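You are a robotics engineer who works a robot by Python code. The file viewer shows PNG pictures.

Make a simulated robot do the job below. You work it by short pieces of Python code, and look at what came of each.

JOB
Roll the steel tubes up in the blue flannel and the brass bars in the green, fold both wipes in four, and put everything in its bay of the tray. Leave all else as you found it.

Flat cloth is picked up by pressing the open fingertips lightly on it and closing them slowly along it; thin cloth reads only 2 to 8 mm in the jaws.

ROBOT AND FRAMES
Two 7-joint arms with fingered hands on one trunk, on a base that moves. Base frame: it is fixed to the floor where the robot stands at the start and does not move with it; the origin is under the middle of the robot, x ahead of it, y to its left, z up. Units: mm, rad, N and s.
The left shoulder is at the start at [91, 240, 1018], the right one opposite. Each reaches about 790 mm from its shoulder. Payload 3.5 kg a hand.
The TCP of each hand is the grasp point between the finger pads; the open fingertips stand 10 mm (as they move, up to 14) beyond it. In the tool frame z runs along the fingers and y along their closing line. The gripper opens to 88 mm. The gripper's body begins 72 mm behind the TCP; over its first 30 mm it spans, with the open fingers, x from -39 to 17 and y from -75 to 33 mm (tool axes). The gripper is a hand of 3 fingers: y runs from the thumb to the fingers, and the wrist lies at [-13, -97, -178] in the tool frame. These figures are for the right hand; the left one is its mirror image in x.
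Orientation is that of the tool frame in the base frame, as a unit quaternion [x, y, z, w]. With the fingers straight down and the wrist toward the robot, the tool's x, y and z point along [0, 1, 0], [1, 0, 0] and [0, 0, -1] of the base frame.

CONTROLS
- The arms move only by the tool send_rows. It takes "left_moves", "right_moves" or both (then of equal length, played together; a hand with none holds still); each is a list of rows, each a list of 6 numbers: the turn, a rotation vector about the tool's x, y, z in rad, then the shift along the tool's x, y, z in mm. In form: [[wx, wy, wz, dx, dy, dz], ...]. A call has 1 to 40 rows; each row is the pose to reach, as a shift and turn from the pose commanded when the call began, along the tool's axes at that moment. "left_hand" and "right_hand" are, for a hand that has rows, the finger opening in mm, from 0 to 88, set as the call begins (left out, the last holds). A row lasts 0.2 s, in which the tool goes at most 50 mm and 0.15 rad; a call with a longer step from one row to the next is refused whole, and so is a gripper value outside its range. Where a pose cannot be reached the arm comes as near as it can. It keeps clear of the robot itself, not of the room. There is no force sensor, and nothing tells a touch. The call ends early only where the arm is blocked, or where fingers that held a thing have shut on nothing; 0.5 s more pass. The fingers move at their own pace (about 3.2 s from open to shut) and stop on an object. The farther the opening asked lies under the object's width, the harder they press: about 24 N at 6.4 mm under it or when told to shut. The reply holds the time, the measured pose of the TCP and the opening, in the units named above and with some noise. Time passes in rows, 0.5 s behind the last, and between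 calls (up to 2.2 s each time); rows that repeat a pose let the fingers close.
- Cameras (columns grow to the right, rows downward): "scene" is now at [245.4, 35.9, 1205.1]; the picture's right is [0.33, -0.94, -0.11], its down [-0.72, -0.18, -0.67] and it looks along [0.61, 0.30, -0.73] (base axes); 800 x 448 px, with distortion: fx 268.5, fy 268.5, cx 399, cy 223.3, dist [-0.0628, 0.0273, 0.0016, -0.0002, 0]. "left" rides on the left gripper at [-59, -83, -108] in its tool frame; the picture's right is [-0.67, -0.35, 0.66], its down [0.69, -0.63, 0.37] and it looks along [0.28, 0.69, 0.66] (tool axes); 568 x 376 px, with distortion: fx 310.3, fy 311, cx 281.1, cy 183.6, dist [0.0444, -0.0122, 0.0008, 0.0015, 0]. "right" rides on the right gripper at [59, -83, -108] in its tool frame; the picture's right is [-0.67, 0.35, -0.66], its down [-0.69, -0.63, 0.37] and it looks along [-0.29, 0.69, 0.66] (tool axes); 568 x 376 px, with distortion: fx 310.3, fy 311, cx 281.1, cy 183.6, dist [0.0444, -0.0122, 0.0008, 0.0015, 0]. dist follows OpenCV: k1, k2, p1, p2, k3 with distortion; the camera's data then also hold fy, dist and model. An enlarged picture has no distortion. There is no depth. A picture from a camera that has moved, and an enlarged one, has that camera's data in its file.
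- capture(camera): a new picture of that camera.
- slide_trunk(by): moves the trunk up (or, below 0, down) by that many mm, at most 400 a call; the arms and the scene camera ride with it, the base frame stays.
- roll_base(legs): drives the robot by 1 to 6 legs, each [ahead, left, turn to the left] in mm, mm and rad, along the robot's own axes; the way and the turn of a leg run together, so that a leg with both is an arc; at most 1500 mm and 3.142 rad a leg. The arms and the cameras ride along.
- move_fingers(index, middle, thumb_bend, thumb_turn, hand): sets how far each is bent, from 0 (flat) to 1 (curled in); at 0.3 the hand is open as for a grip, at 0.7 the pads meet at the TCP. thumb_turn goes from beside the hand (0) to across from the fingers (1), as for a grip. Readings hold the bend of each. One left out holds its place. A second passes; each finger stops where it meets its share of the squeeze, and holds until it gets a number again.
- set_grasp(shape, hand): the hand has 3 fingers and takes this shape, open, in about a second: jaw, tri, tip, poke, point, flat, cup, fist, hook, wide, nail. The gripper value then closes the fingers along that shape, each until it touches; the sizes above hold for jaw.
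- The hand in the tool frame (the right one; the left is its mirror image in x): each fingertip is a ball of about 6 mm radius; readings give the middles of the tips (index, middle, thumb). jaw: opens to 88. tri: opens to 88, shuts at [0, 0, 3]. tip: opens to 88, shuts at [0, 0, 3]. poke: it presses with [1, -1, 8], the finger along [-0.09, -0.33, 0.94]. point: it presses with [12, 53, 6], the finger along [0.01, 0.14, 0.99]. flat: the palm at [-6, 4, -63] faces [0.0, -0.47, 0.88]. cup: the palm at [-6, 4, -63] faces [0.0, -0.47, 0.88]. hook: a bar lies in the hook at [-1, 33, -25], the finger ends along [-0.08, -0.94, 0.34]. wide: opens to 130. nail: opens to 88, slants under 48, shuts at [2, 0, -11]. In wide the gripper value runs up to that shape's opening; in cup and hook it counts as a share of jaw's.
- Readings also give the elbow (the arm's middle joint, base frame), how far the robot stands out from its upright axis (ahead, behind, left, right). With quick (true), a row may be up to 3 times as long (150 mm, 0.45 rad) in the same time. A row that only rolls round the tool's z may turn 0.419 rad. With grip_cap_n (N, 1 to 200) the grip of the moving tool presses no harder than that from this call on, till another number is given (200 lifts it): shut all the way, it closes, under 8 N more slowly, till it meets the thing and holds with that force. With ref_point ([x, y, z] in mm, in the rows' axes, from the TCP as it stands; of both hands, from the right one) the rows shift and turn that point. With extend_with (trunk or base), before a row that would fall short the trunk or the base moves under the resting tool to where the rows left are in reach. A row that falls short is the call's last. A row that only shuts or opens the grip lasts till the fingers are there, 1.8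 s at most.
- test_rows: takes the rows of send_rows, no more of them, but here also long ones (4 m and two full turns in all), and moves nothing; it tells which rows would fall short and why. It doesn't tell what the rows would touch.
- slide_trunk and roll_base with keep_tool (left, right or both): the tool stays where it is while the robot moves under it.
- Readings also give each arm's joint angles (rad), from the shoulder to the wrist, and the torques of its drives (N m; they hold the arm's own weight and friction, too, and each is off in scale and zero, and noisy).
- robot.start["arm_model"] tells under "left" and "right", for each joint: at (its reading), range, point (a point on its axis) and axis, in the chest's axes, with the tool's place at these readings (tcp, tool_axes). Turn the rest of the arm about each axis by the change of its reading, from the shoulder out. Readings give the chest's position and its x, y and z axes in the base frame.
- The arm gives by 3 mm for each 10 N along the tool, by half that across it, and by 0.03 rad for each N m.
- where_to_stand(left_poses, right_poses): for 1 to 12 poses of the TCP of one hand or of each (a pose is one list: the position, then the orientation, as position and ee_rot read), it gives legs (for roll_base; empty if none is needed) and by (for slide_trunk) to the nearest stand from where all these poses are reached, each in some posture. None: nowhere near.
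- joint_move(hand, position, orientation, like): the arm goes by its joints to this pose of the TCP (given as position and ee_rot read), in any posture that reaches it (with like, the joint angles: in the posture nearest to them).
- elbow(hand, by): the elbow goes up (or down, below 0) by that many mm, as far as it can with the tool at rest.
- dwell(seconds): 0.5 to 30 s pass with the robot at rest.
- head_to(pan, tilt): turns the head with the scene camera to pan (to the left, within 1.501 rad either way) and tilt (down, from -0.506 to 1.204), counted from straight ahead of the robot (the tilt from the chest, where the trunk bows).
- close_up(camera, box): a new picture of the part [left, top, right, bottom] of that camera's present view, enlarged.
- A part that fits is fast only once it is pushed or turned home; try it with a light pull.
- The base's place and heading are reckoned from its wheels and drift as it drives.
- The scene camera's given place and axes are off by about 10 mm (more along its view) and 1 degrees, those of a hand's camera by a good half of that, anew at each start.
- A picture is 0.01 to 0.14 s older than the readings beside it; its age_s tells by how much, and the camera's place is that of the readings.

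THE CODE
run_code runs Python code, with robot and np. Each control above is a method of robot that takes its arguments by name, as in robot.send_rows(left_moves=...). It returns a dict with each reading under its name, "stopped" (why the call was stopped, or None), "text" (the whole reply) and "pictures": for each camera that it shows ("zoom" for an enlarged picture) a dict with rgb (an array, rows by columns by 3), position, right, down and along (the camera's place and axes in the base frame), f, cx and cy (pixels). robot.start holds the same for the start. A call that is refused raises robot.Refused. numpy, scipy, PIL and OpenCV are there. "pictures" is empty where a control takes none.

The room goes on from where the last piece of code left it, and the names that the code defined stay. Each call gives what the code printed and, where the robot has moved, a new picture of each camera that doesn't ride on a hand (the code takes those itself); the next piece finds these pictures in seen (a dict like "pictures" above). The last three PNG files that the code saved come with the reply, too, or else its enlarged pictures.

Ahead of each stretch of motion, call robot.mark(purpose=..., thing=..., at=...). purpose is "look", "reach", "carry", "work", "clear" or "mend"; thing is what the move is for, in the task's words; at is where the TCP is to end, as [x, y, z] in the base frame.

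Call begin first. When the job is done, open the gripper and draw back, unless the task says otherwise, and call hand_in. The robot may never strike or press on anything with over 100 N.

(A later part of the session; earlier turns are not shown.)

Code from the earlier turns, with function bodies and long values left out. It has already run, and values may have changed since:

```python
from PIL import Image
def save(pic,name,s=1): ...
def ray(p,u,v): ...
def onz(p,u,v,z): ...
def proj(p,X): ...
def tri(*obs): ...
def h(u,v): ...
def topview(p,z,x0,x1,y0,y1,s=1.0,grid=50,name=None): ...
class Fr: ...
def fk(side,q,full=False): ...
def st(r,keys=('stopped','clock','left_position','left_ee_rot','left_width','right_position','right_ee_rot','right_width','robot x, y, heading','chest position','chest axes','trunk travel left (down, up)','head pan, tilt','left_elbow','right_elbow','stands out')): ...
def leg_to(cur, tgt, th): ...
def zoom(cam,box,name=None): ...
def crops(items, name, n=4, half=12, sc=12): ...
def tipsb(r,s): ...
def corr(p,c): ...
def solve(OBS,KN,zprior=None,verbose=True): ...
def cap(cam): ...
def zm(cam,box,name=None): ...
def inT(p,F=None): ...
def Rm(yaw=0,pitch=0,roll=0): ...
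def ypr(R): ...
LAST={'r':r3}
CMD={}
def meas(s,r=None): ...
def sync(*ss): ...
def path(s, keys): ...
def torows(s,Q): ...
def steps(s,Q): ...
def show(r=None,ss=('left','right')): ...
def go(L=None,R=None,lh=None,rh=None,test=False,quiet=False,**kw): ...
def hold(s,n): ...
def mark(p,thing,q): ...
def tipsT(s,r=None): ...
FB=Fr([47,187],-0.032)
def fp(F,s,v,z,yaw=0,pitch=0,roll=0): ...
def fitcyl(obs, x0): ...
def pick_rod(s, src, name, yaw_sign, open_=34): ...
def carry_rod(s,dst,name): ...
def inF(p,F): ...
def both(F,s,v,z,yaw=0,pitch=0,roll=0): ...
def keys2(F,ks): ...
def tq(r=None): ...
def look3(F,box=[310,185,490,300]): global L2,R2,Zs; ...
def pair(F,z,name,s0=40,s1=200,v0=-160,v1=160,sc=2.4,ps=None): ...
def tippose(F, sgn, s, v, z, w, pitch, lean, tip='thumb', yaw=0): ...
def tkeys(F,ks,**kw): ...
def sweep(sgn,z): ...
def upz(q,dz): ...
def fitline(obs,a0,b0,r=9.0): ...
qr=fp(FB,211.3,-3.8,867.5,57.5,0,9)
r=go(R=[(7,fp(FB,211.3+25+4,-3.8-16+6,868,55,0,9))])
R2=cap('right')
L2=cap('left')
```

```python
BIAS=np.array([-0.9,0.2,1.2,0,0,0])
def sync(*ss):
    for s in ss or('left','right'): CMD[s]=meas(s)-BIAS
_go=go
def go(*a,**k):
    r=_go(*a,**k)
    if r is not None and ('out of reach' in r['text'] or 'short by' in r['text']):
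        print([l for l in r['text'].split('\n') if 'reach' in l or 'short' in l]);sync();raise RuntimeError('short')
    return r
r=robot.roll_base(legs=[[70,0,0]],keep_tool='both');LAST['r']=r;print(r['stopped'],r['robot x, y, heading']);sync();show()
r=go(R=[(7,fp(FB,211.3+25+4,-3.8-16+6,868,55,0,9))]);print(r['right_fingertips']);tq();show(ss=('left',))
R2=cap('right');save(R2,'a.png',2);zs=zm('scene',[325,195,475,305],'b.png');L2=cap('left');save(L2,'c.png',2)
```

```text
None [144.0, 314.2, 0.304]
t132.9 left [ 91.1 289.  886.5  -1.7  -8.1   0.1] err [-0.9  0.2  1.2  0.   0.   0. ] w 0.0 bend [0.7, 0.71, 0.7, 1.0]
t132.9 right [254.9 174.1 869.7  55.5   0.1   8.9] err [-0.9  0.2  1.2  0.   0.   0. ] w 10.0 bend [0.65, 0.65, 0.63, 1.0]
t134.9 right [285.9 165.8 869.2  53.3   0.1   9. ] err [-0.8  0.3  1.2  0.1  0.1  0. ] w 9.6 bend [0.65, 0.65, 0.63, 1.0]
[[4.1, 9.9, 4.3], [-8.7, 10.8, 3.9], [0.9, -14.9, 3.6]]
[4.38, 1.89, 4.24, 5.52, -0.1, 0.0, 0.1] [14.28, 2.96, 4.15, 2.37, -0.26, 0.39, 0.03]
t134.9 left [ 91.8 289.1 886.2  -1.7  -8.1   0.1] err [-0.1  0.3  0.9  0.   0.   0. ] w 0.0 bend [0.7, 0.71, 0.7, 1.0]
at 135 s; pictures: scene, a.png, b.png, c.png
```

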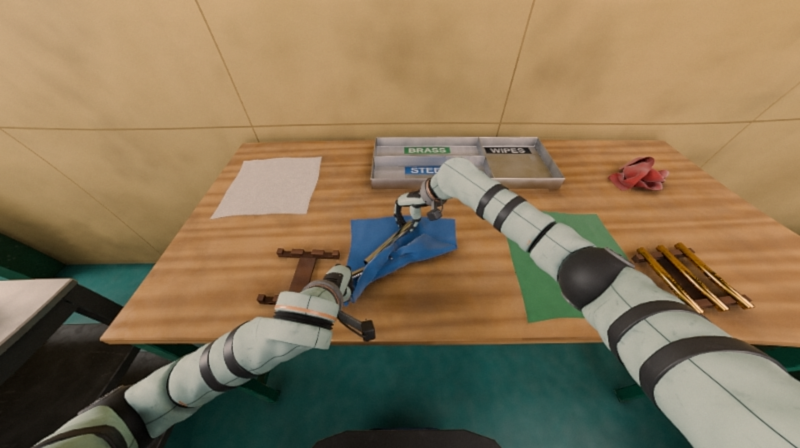

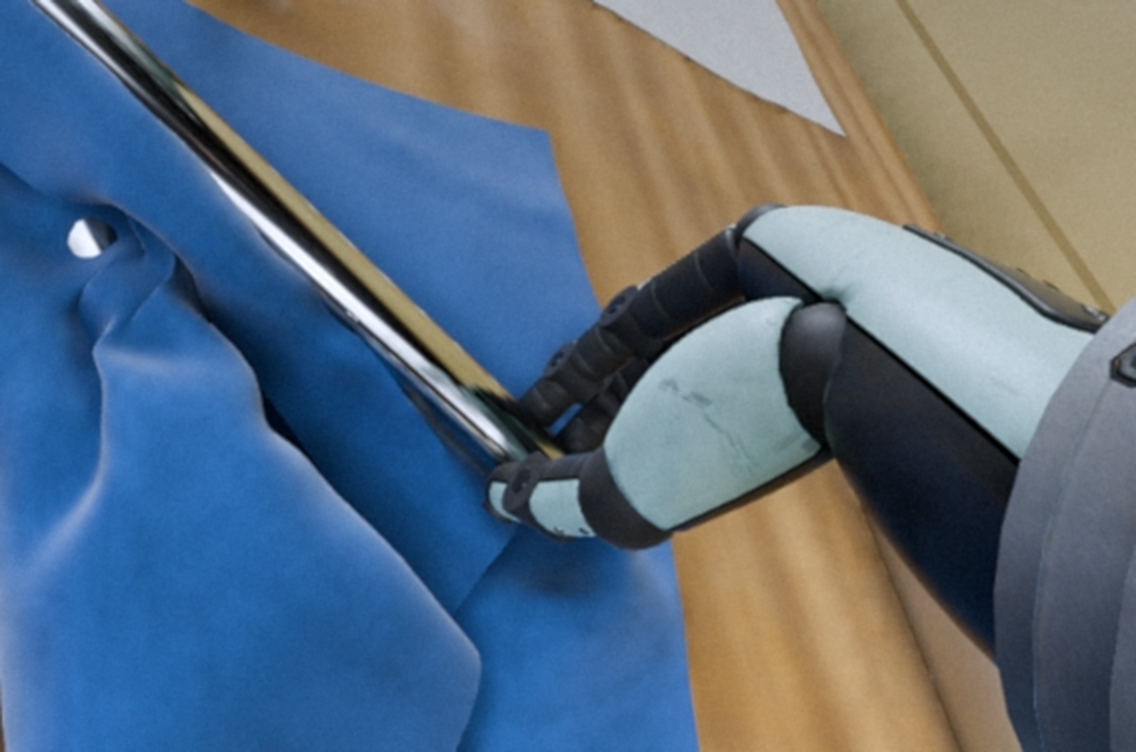

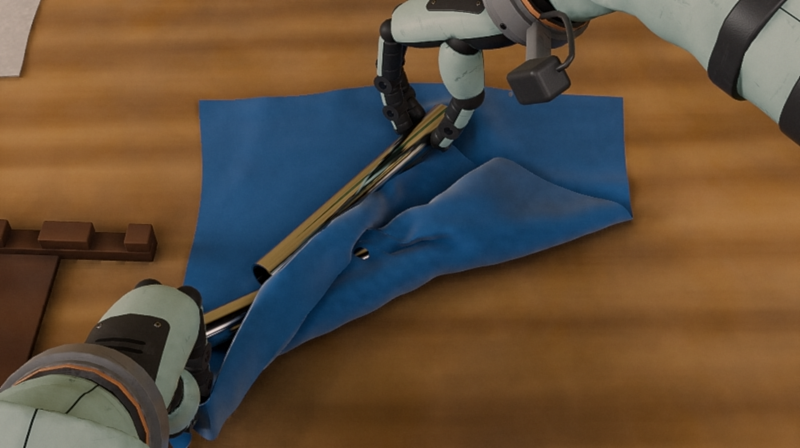

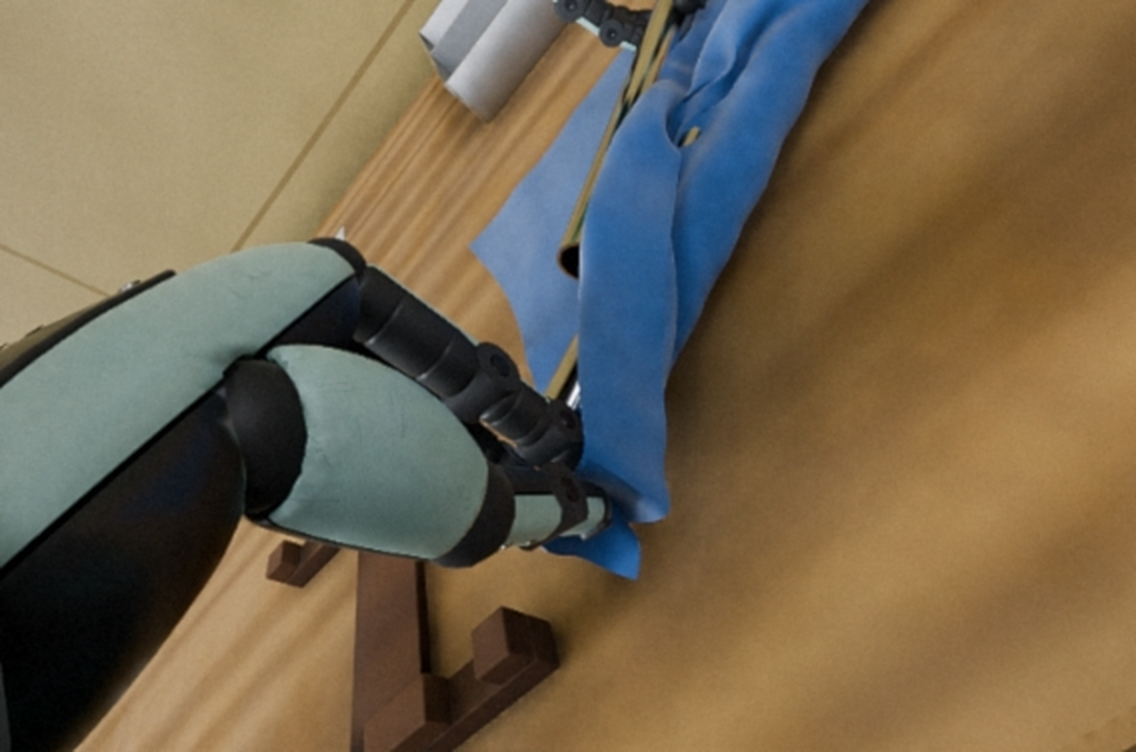

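```python
r=go(R=[(3,fp(FB,246,-17,882,53,0,7)),(7,fp(FB,258,-38,884,36,0,4))]);print(r['right_fingertips']);tq();show(ss=('left',))
R2=cap('right');save(R2,'a.png',2);zs=zm('scene',[325,195,475,305],'b.png');L2=cap('left');save(L2,'c.png',2)
```

```text
STOPPED: stopped in row 9 (right hand): the held thing left the tool; the commanded pose is now the measured one
STOPPED stopped in row 9 (right hand): the held thing left the tool; the commanded pose is now the measured one
t136.9 left [ 91.9 288.8 886.2  -1.6  -8.1   0.1] err [-0.1  0.   0.9  0.1 -0.  -0. ] w 0.0 bend [0.7, 0.71, 0.7, 1.0]
t136.9 right [301.6 144.2 884.8  36.7  -0.2   4.6] err [-2.1  3.4  0.8  2.5 -0.2  0.6] w 0.0 bend [0.7, 0.71, 0.7, 1.0]
Traceback (most recent call last):
  File "code54", line 2, in <module>
    r=go(R=[(3,fp(FB,246,-17,882,53,0,7)),(7,fp(FB,258,-38,884,36,0,4))]);print(r['right_fingertips']);tq();show(ss=('left',))
  File "code53", line 7, in go
    r=_go(*a,**k)
  File "code13", line 39, in go
    print('STOPPED:',r['stopped']);show(r);sync(*Q);raise RuntimeError('stopped')
                                                    ^^^^^^^^^^^^^^^^^^^^^^^^^^^^^
RuntimeError: stopped
at 137 s; pictures: scene
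```

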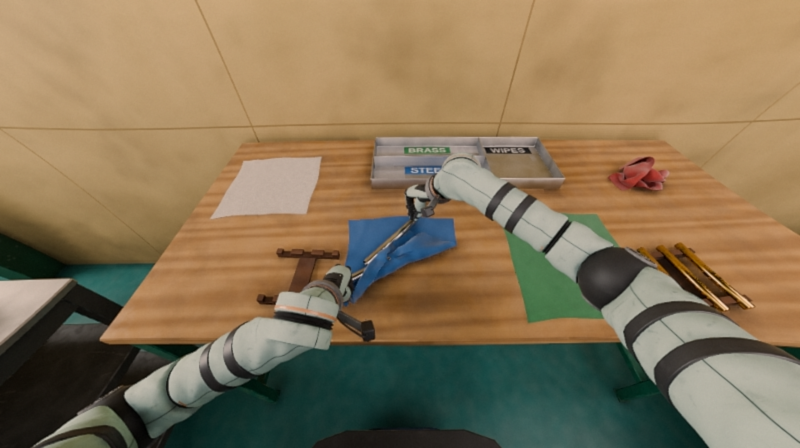

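```python
R2=cap('right');save(R2,'a.png',2);zs=zm('scene',[335,200,465,295],'b.png');L2=cap('left');zl=zm('left',[230,0,430,200],'c.png')
```

```text
at 137 s; pictures: a.png, b.png, c.png
```

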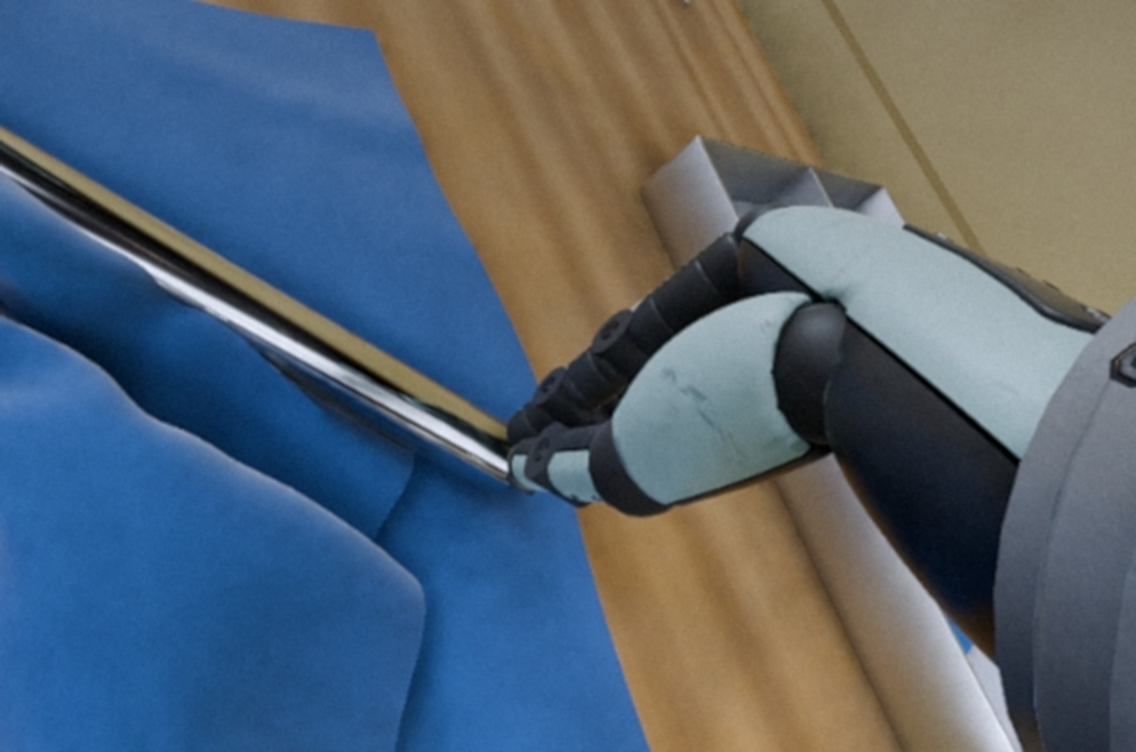

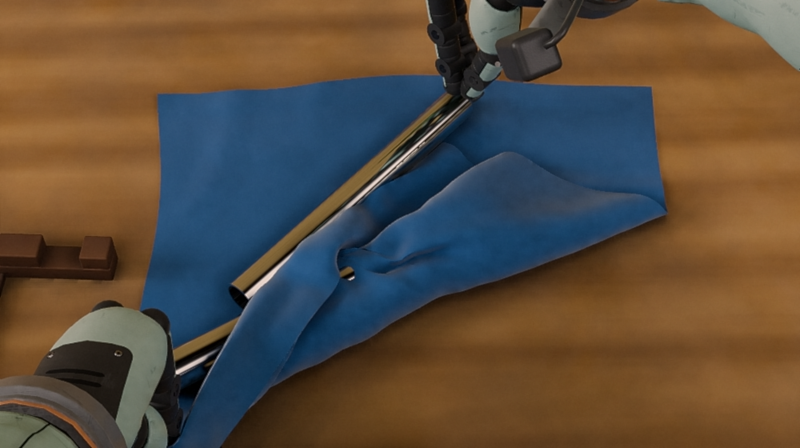

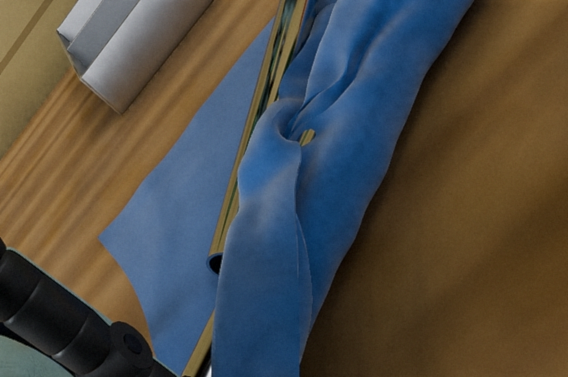

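```python
Rn,Sn,Ln=inF(R2,FB),inF(zs,FB),inF(zl,FB)
print('t3 left',tri((Ln,216,264),(Sn,238,296)))
print('spot',tri((Ln,308,137),(Sn,346,274)))
Image.fromarray(np.hstack([topview(inF(p,FB),860,40,320,-160,160,2.3,20) for p in (zs,R2)])).save('c.png')
z1=zm('scene',[372,232,412,266],'a.png')
z2=zm('left',[325,30,405,90],'b.png')
```

```text
t3 left (array([126.2,  77.2, 869.1]), [1.3, 1.3])
spot (array([139. ,  24.6, 869.9]), [0.0, 0.0])
at 137 s; pictures: c.png, a.png, b.png
```

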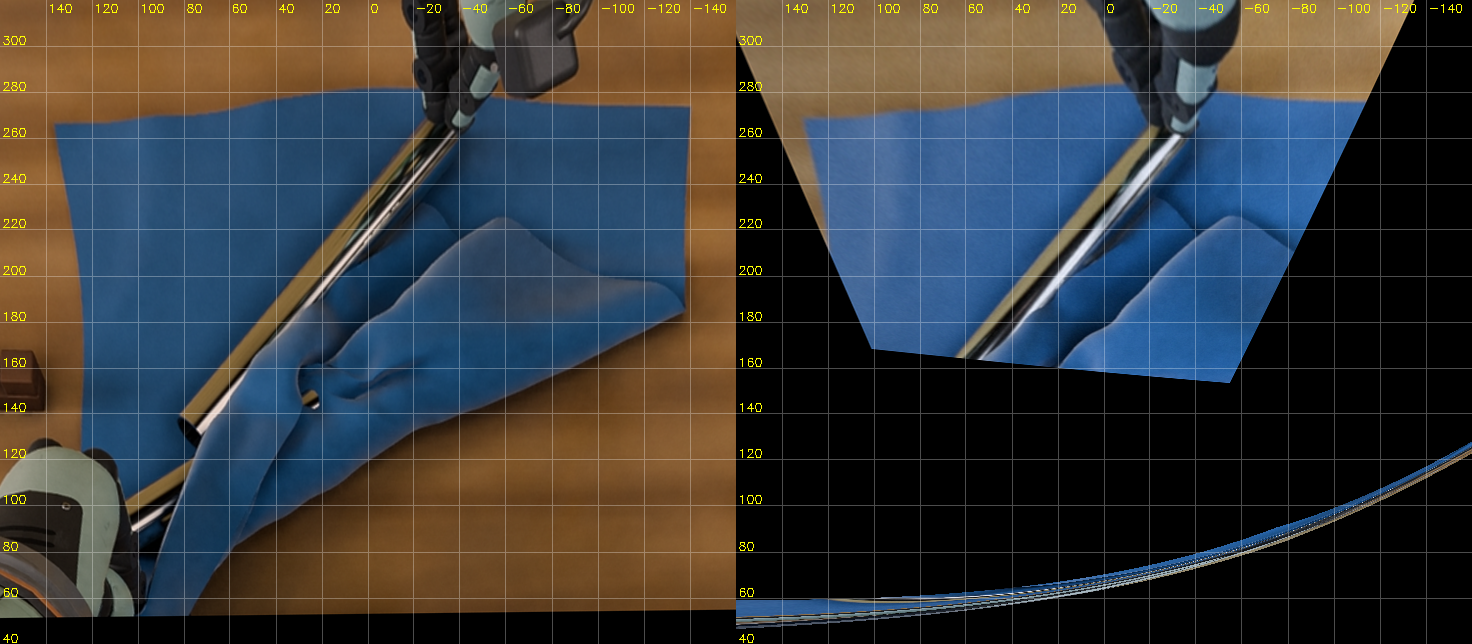

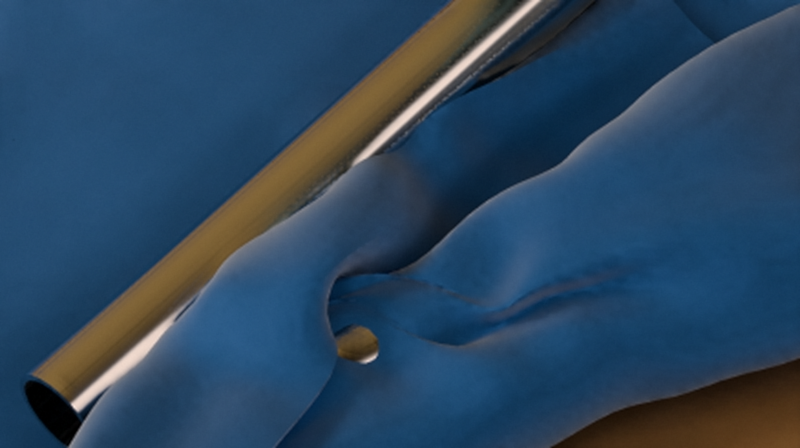

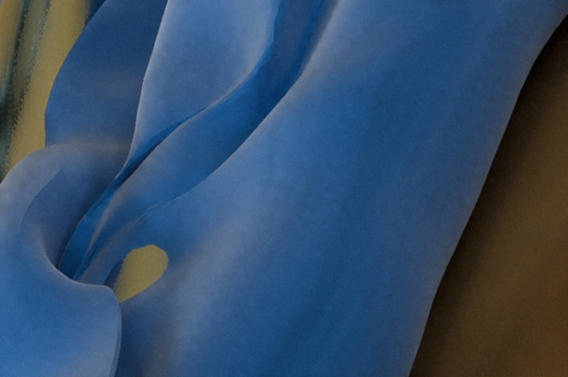

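```python
qr=fp(FB,208,-55,861.7,38,0,0)
mark('mend','blue flannel flap',qr)
r=go(R=[(5,fp(FB,212,-55,892,38,0,1)),(4,qr)],rh=28)
print(FB.t(tipsT('right')))
R2=cap('right');save(R2,'a.png',2);zs=zm('scene',[335,200,465,295],'b.png')
```

```text
t140.2 right [253.8 125.9 862.5  36.1   0.4   0. ] err [ 0.7  0.6  0.8 -0.1  0.4  0. ] w 28.1 bend [0.57, 0.58, 0.58, 1.0]
[[221.3 -38.1 859.6]
 [229.1 -49.9 860. ]
 [193.  -66.4 860.1]]
at 140 s; pictures: scene, a.png, b.png
```

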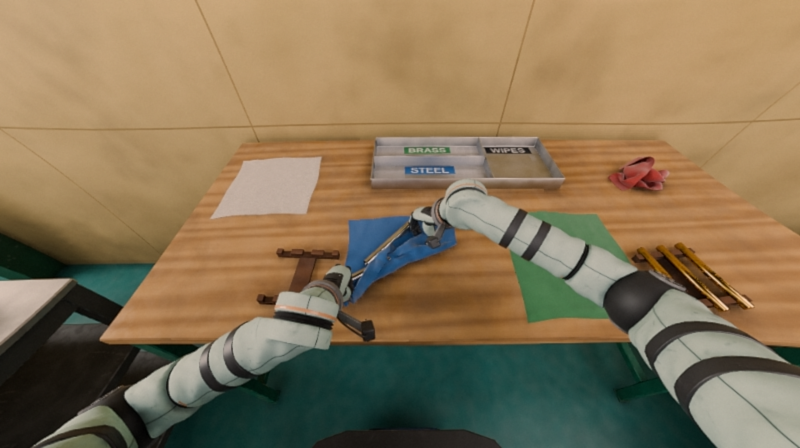

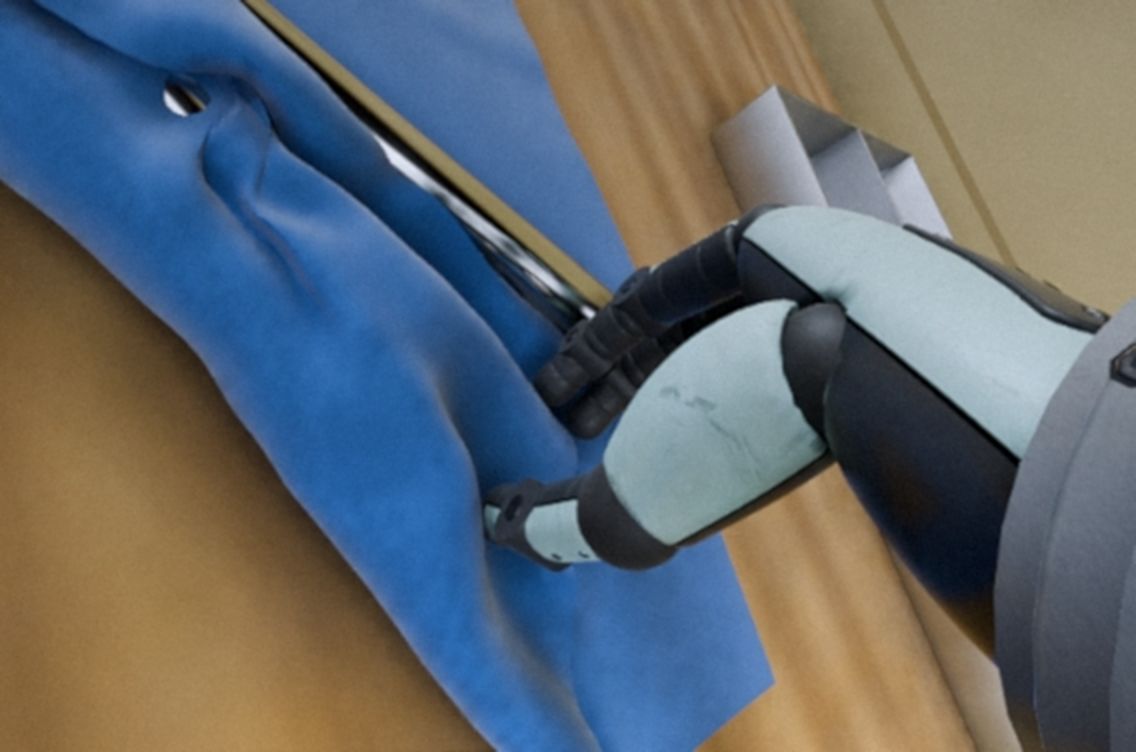

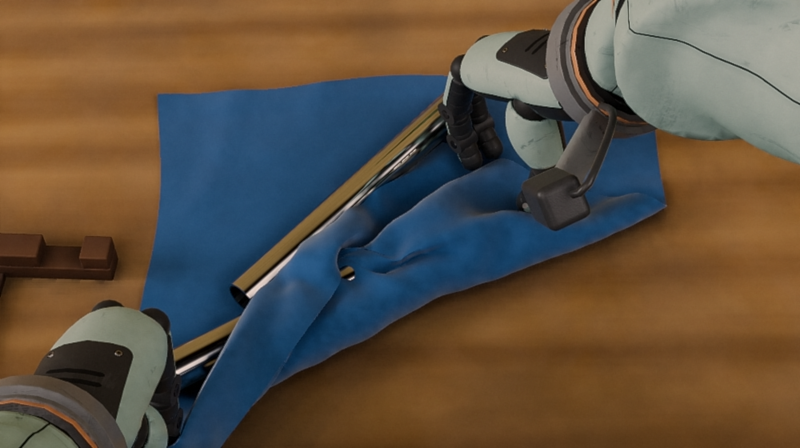

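```python
q=fp(FB,205,-51,861.5,38,0,0)
r=go(R=[(1,q),(5,q)],rh=0,grip_cap_n=18);print(r['right_fingertips'])
r=go(R=[(4,fp(FB,198,-62,890,34,0,0)),(5,fp(FB,165,-95,918,20,0,0))]);tq()
R2=cap('right');save(R2,'a.png',2);zs=zm('scene',[335,200,485,310],'b.png');L2=cap('left');save(L2,'c.png',2)
```

```text
t142.0 right [250.4 130.1 862.1  36.1   0.4   0. ] err [ 0.2  0.6  0.6 -0.1  0.4  0. ] w 0.0 bend [0.71, 0.7, 0.7, 1.0]
[[5.7, 2.4, 3.1], [-8.2, 3.5, 3.9], [-0.3, -9.4, 4.8]]
t144.5 right [209.3  87.8 918.2  18.2  -0.2   0.1] err [ 0.5  1.1  0.2  0.1 -0.2  0.1] w 0.0 bend [0.7, 0.71, 0.7, 1.0]
[4.8, 1.61, 4.49, 4.96, -0.16, -0.07, 0.13] [12.64, 3.0, 5.95, 2.08, -0.28, -0.1, 0.07]
at 145 s; pictures: scene, a.png, b.png, c.png
```

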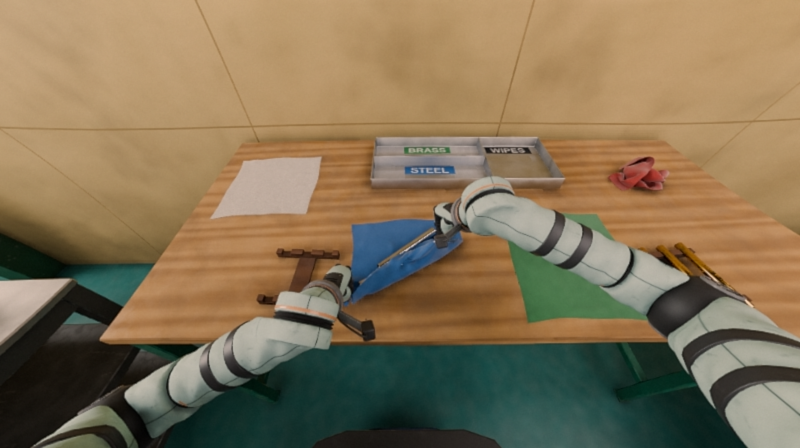

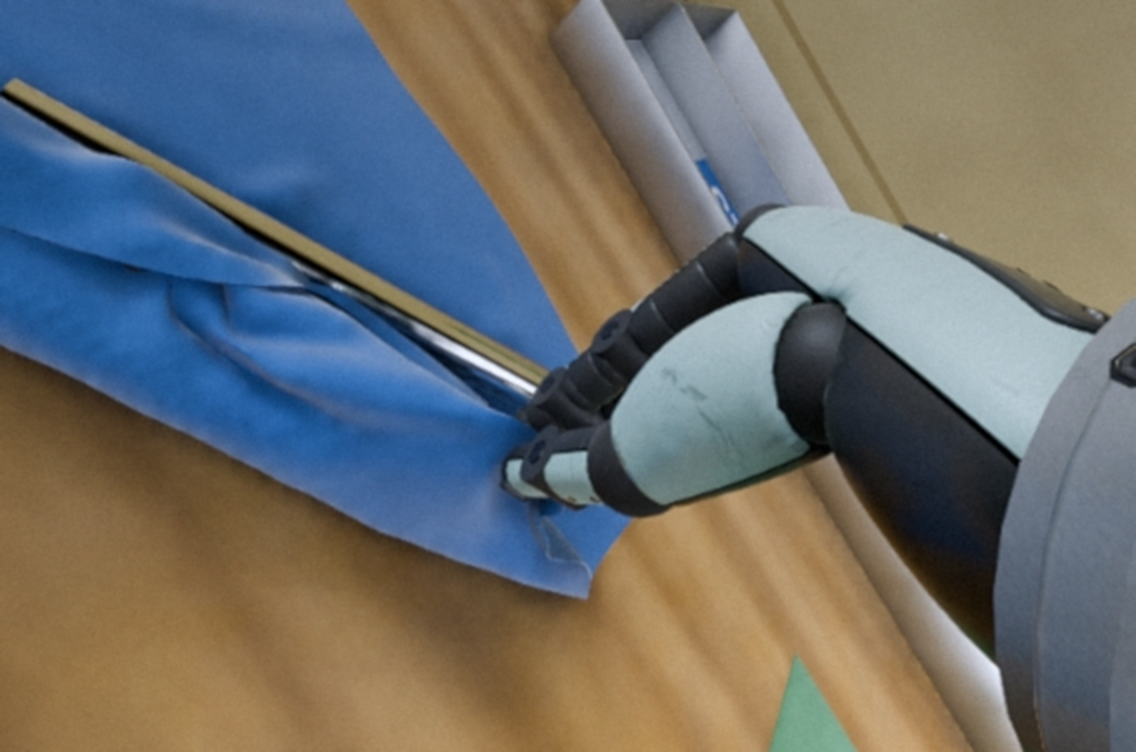

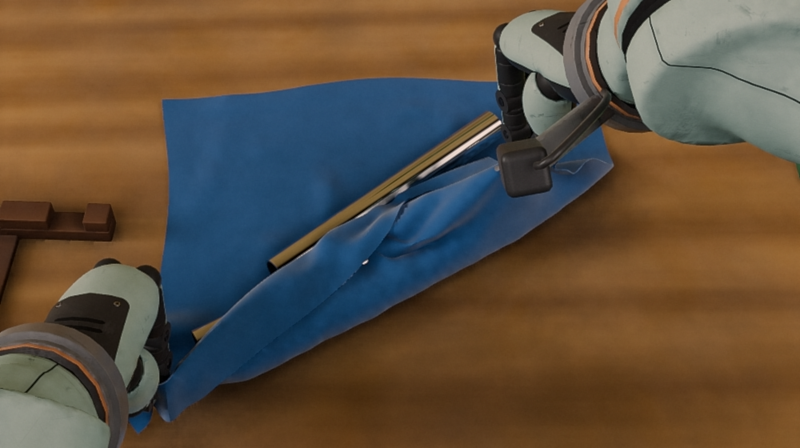

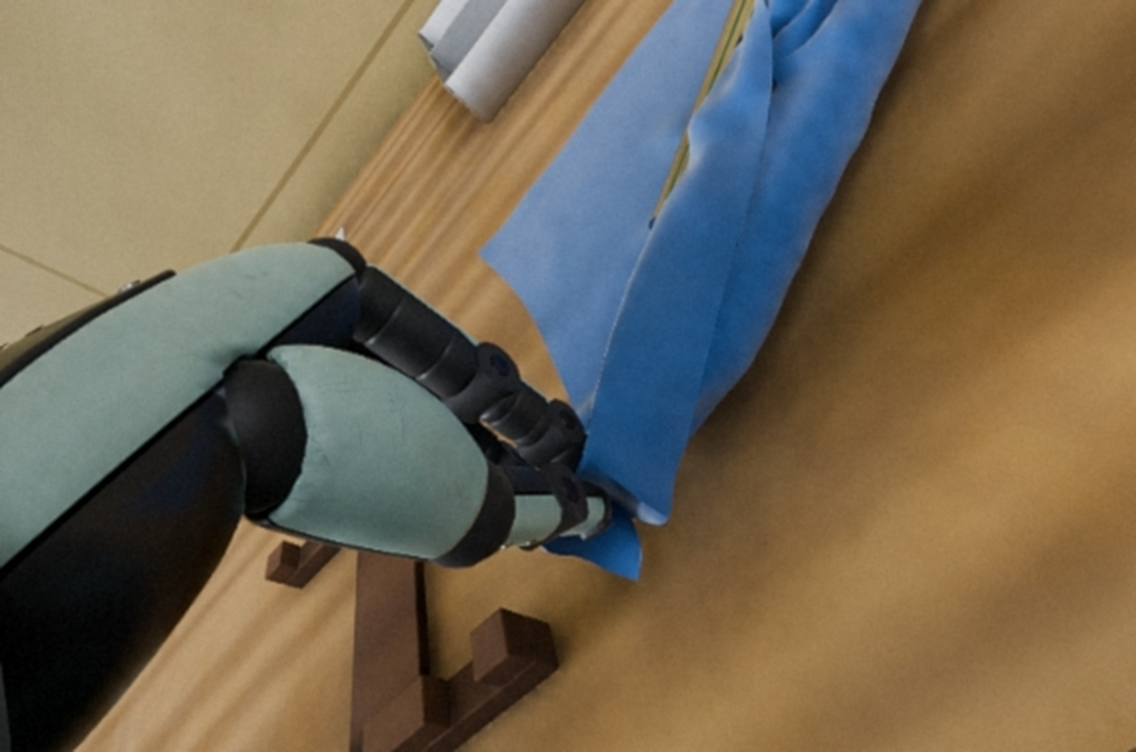

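```python
r=go(R=[(6,fp(FB,105,-118,915,10,-4,0)),(5,fp(FB,62,-126,888,3,-8,0))],L=[(11,fp(FB,22,106,882,0,-8,0))]);tq()
R2=cap('right');save(R2,'a.png',2);zs=zm('scene',[315,205,505,335],'b.png');L2=cap('left');save(L2,'c.png',2)
```

```text
t147.3 left [ 72.4 291.7 882.8  -1.7  -8.    0.1] err [ 0.  -0.5  0.8  0.2  0.   0.1] w 0.0 bend [0.7, 0.71, 0.7, 1.0]
t147.3 right [105.5  60.1 888.4   1.3  -8.1  -0.2] err [ 0.5  1.   0.4  0.2 -0.1 -0.2] w 0.0 bend [0.7, 0.71, 0.7, 1.0]
[4.68, 1.67, 4.28, 5.04, -0.16, -0.1, 0.1] [8.25, 2.29, 4.51, 3.19, -0.23, -0.19, 0.06]
at 147 s; pictures: scene, a.png, b.png, c.png
```

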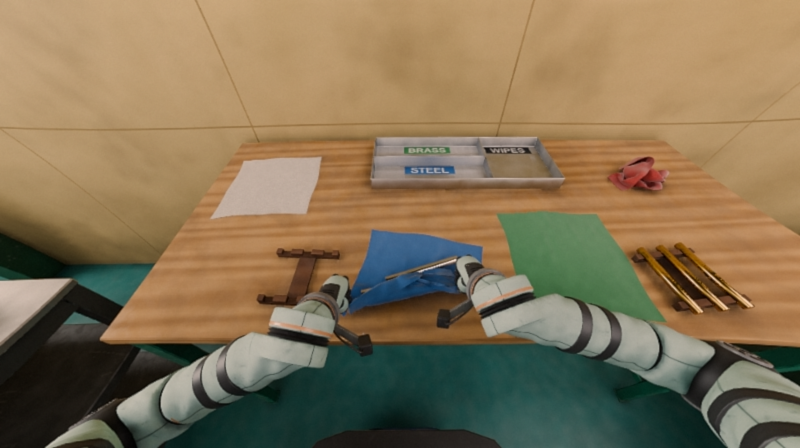

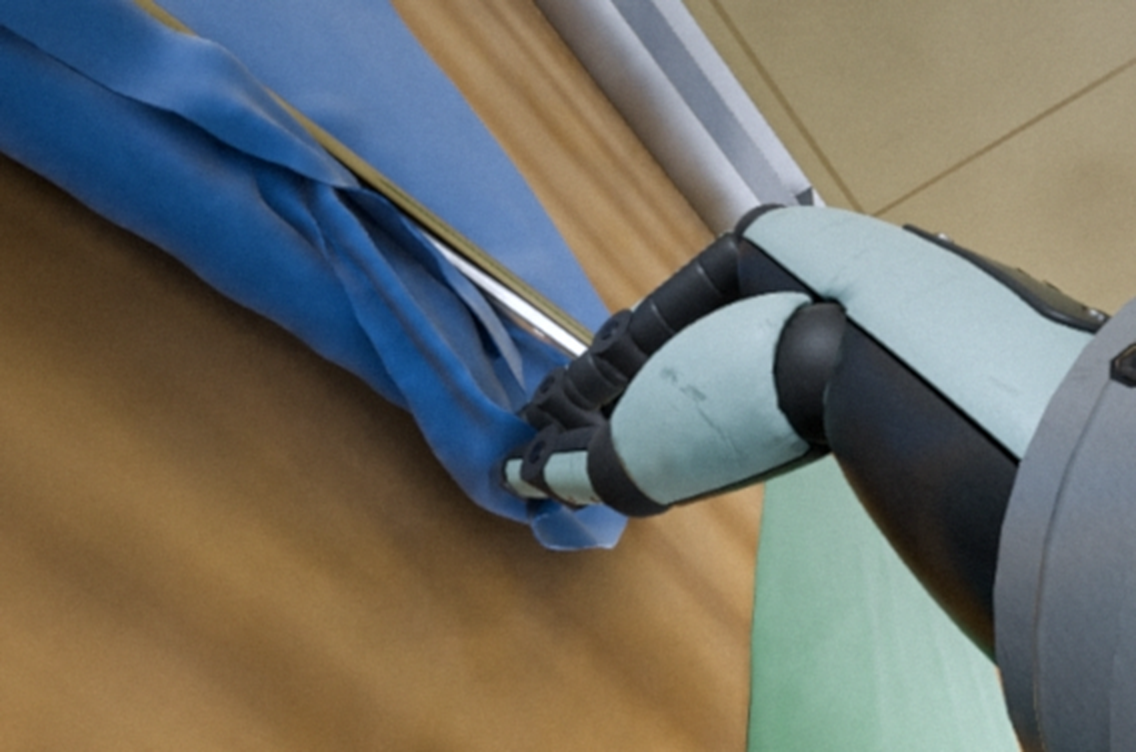

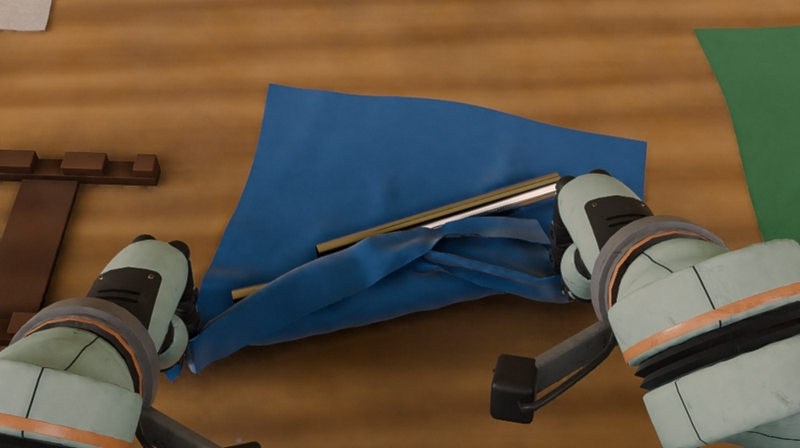

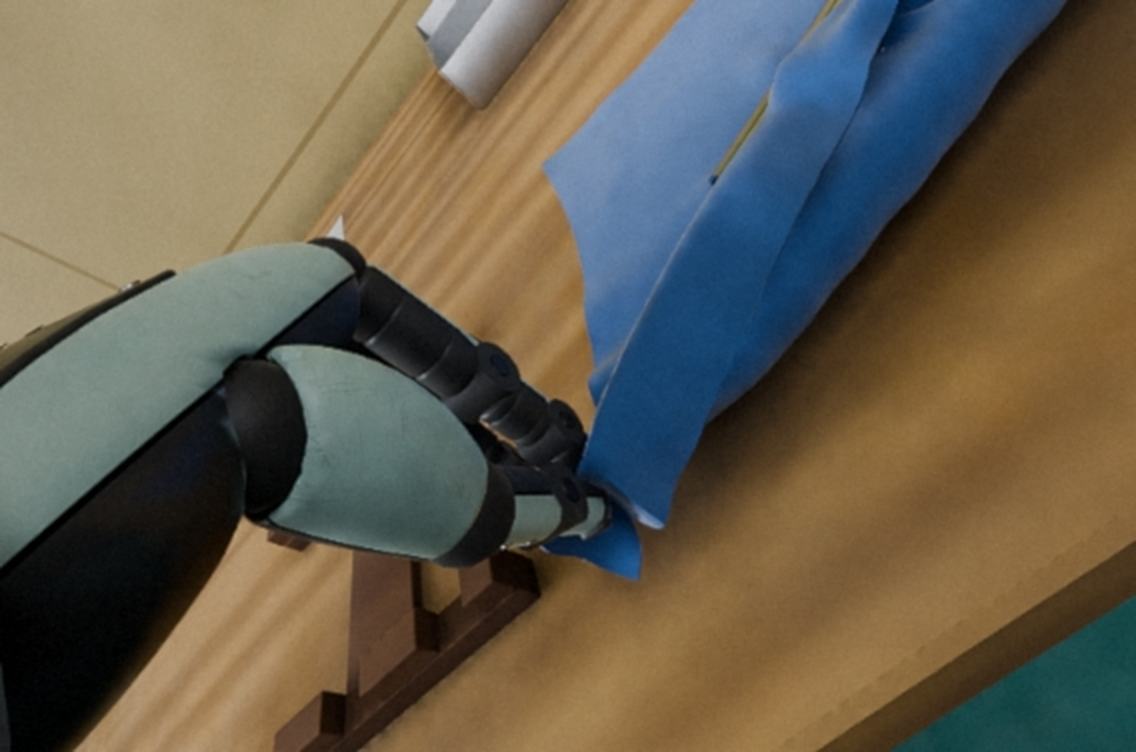

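```python
r=go(R=[(4,fp(FB,58,-132,864,2,0,0))],L=[(4,fp(FB,22,106,866,0,-4,0))])
r=go(R=[(3,fp(FB,56,-132,865,2,0,0)),(3,fp(FB,62,-130,895,5,0,0)),(4,fp(FB,125,-110,905,16,0,0))],rh=25)
R2=cap('right');save(R2,'a.png',2);zs=zm('scene',[330,225,500,325],'b.png');L2=cap('left')
Image.fromarray(np.hstack([topview(inF(p,FB),860,0,260,-190,130,2.3,20) for p in (zs,R2)])).save('c.png')
```

```text
t148.5 left [ 72.6 291.9 867.   -1.7  -4.1  -0.2] err [ 0.2 -0.4  1.   0.2 -0.1 -0.2] w 0.0 bend [0.7, 0.71, 0.7, 1.0]
t148.5 right [100.8  54.2 865.    0.1   0.1   0.1] err [ 0.   1.   1.  -0.1  0.1  0.1] w 0.0 bend [0.7, 0.71, 0.7, 1.0]
t152.2 right [168.6  73.6 905.7  14.2  -0.1   0.1] err [ 0.2  0.6  0.7  0.  -0.1  0.1] w 26.3 bend [0.59, 0.59, 0.58, 1.0]
at 152 s; pictures: scene, a.png, b.png, c.png
```

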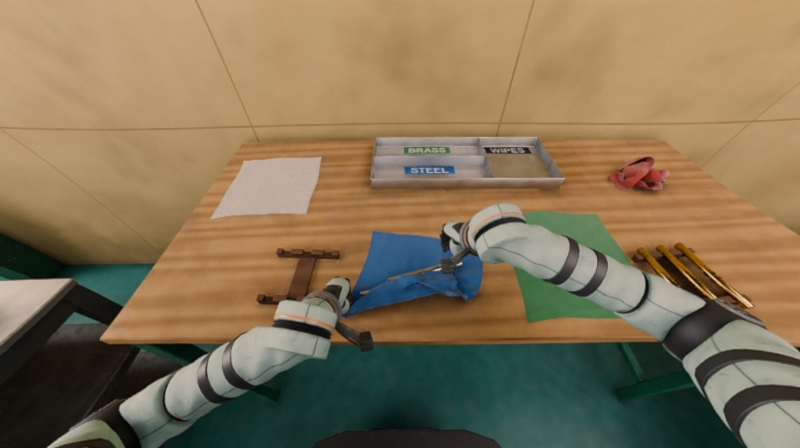

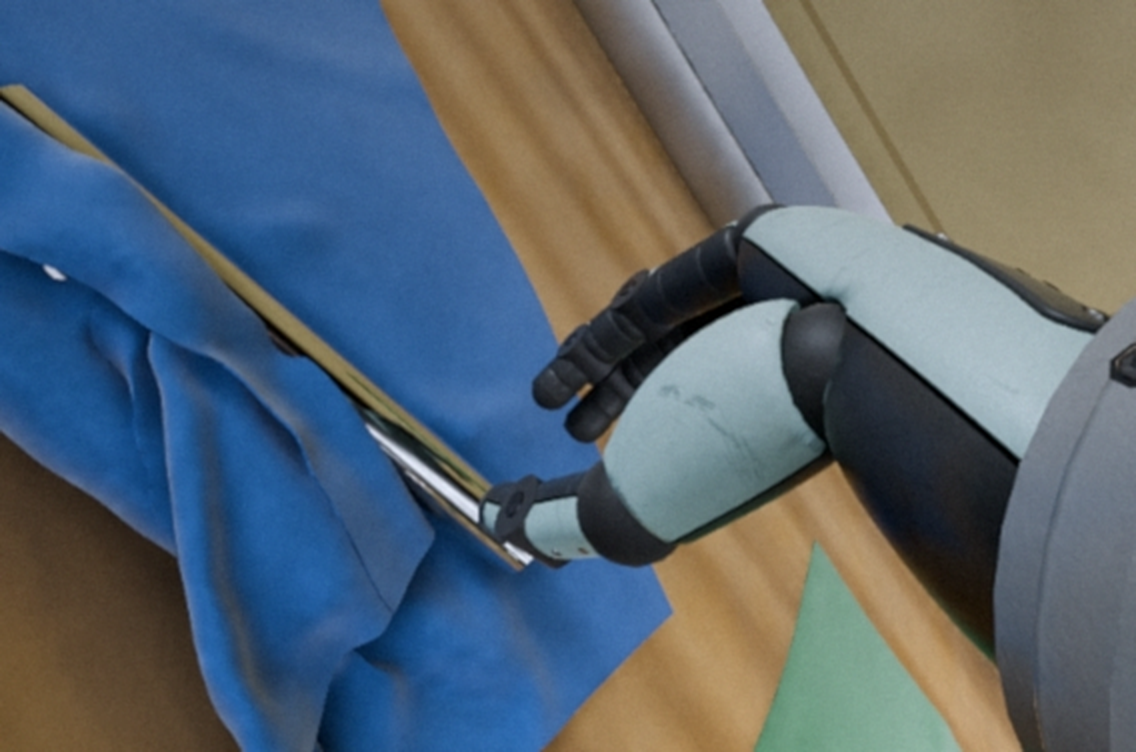

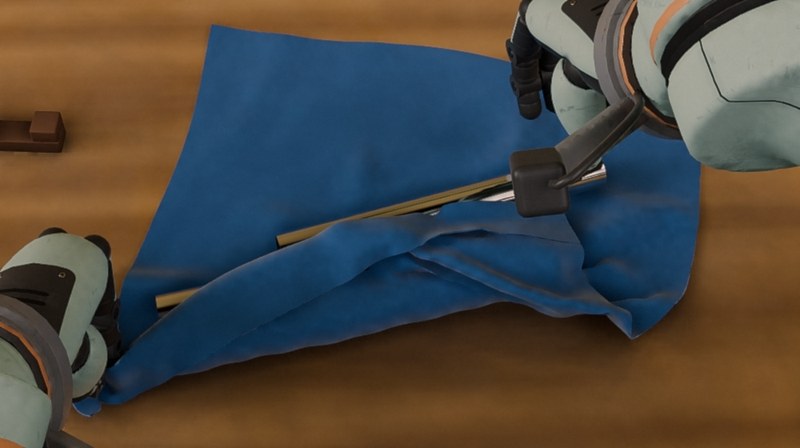

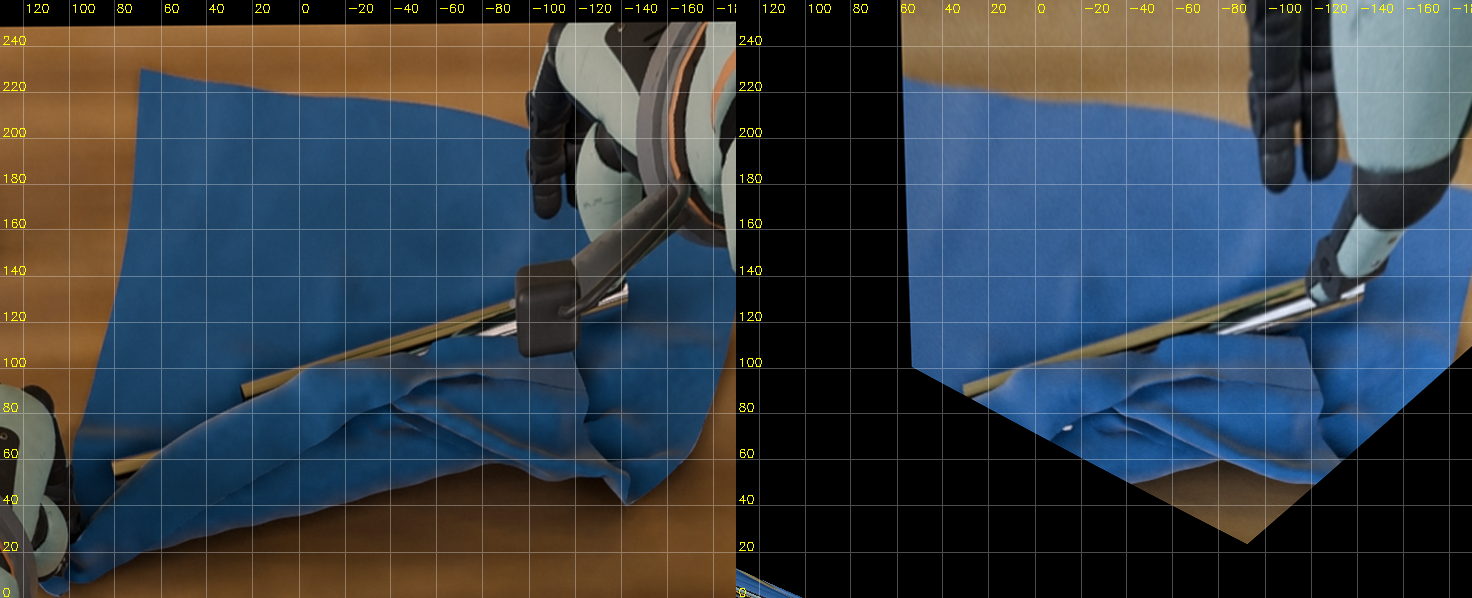

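```python
qr=fp(FB,129.8,-125,861.3,17.5,0,0)
mark('mend','steel tube 3',qr)
r=go(R=[(2,upz(qr,22)),(4,qr)]);print(FB.t(tipsT('right')))
r=go(R=hold('right',1),rh=0,grip_cap_n=16);print(r['right_fingertips']);tq()
R2=cap('right');save(R2,'a.png',2);zs=zm('scene',[330,225,500,325],'b.png')
```

```text
t153.8 right [173.2  58.5 861.9  15.5   0.    0. ] err [ 0.4  0.6  0.6 -0.2  0.   0. ] w 26.3 bend [0.59, 0.59, 0.58, 1.0]
[[ 146.8 -114.   858.3]
 [ 151.8 -128.   858.7]
 [ 111.4 -131.2  860.4]]
t155.2 right [173.3  58.2 861.8  15.5   0.    0. ] err [ 0.6  0.3  0.5 -0.2  0.   0. ] w 12.9 bend [0.65, 0.65, 0.63, 1.0]
[[5.8, 11.5, 3.3], [-11.0, 12.5, 2.4], [-0.5, -13.8, 2.6]]
[4.32, 1.87, 4.17, 5.21, -0.14, -0.04, 0.12] [10.3, 2.69, 5.22, 3.36, -0.14, 0.11, 0.14]
at 155 s; pictures: scene, a.png, b.png
```

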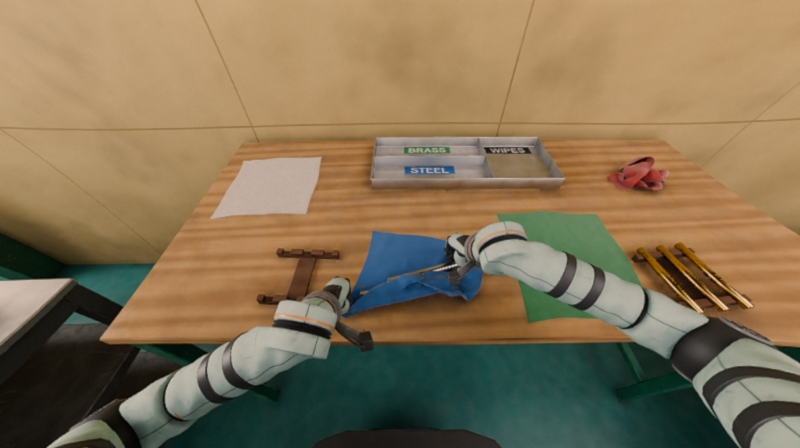

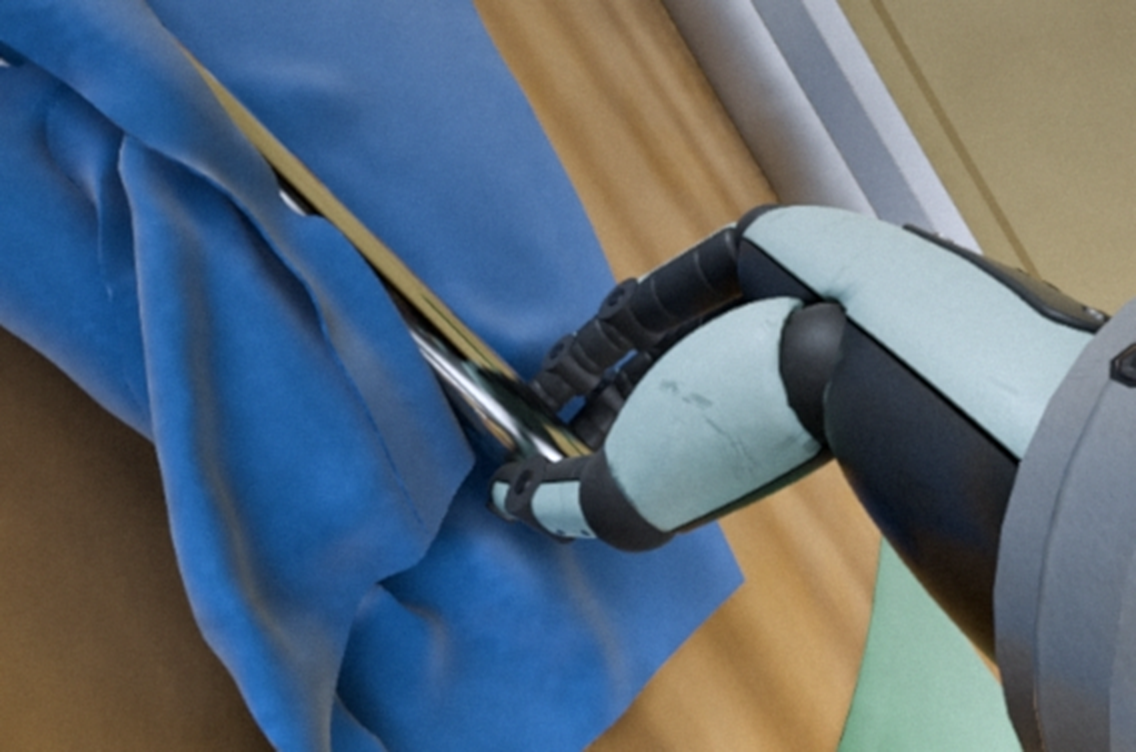

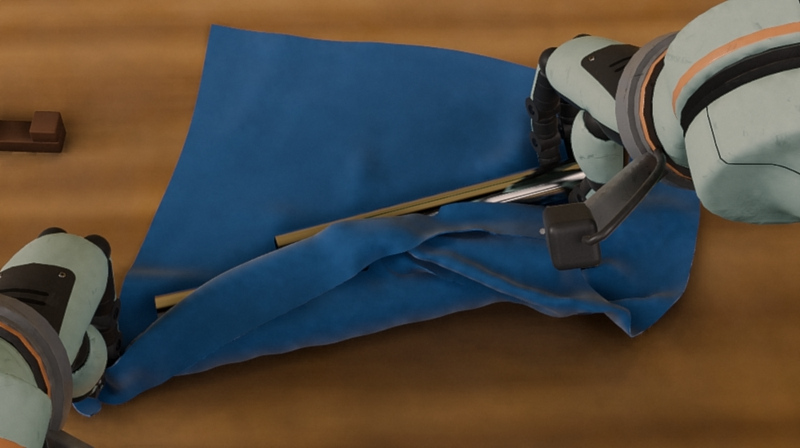

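```python
d=np.array([np.sin(np.radians(17.5)),-np.cos(np.radians(17.5))])
p=np.array([129.8,-125])+80*d
r=go(R=[(2,fp(FB,130.5,-127,863.5,17.5,0,-.7)),(12,fp(FB,p[0],p[1],863.5,17.5,0,-.7))]);print(r['right_fingertips']);tq();show(ss=('left',))
R2=cap('right');save(R2,'a.png',2);zs=zm('scene',[335,220,535,330],'b.png');L2=cap('left');save(L2,'c.png',2)
```

```text
t158.3 right [194.2 -18.4 863.9  15.9  -0.   -0.8] err [-0.1  0.7  0.4  0.3 -0.  -0.1] w 12.9 bend [0.65, 0.65, 0.63, 1.0]
[[6.5, 10.4, 3.1], [-11.0, 12.5, 2.4], [0.6, -14.0, 2.2]]
[4.01, 2.16, 4.11, 4.92, -0.13, -0.35, 0.04] [9.94, 6.66, 6.29, 1.71, -0.55, -0.27, -0.03]
t158.3 left [ 72.8 291.5 867.   -1.7  -4.2  -0.1] err [ 0.5 -0.8  1.   0.2 -0.2 -0.1] w 0.0 bend [0.7, 0.71, 0.7, 1.0]
at 159 s; pictures: scene, a.png, b.png, c.png
```

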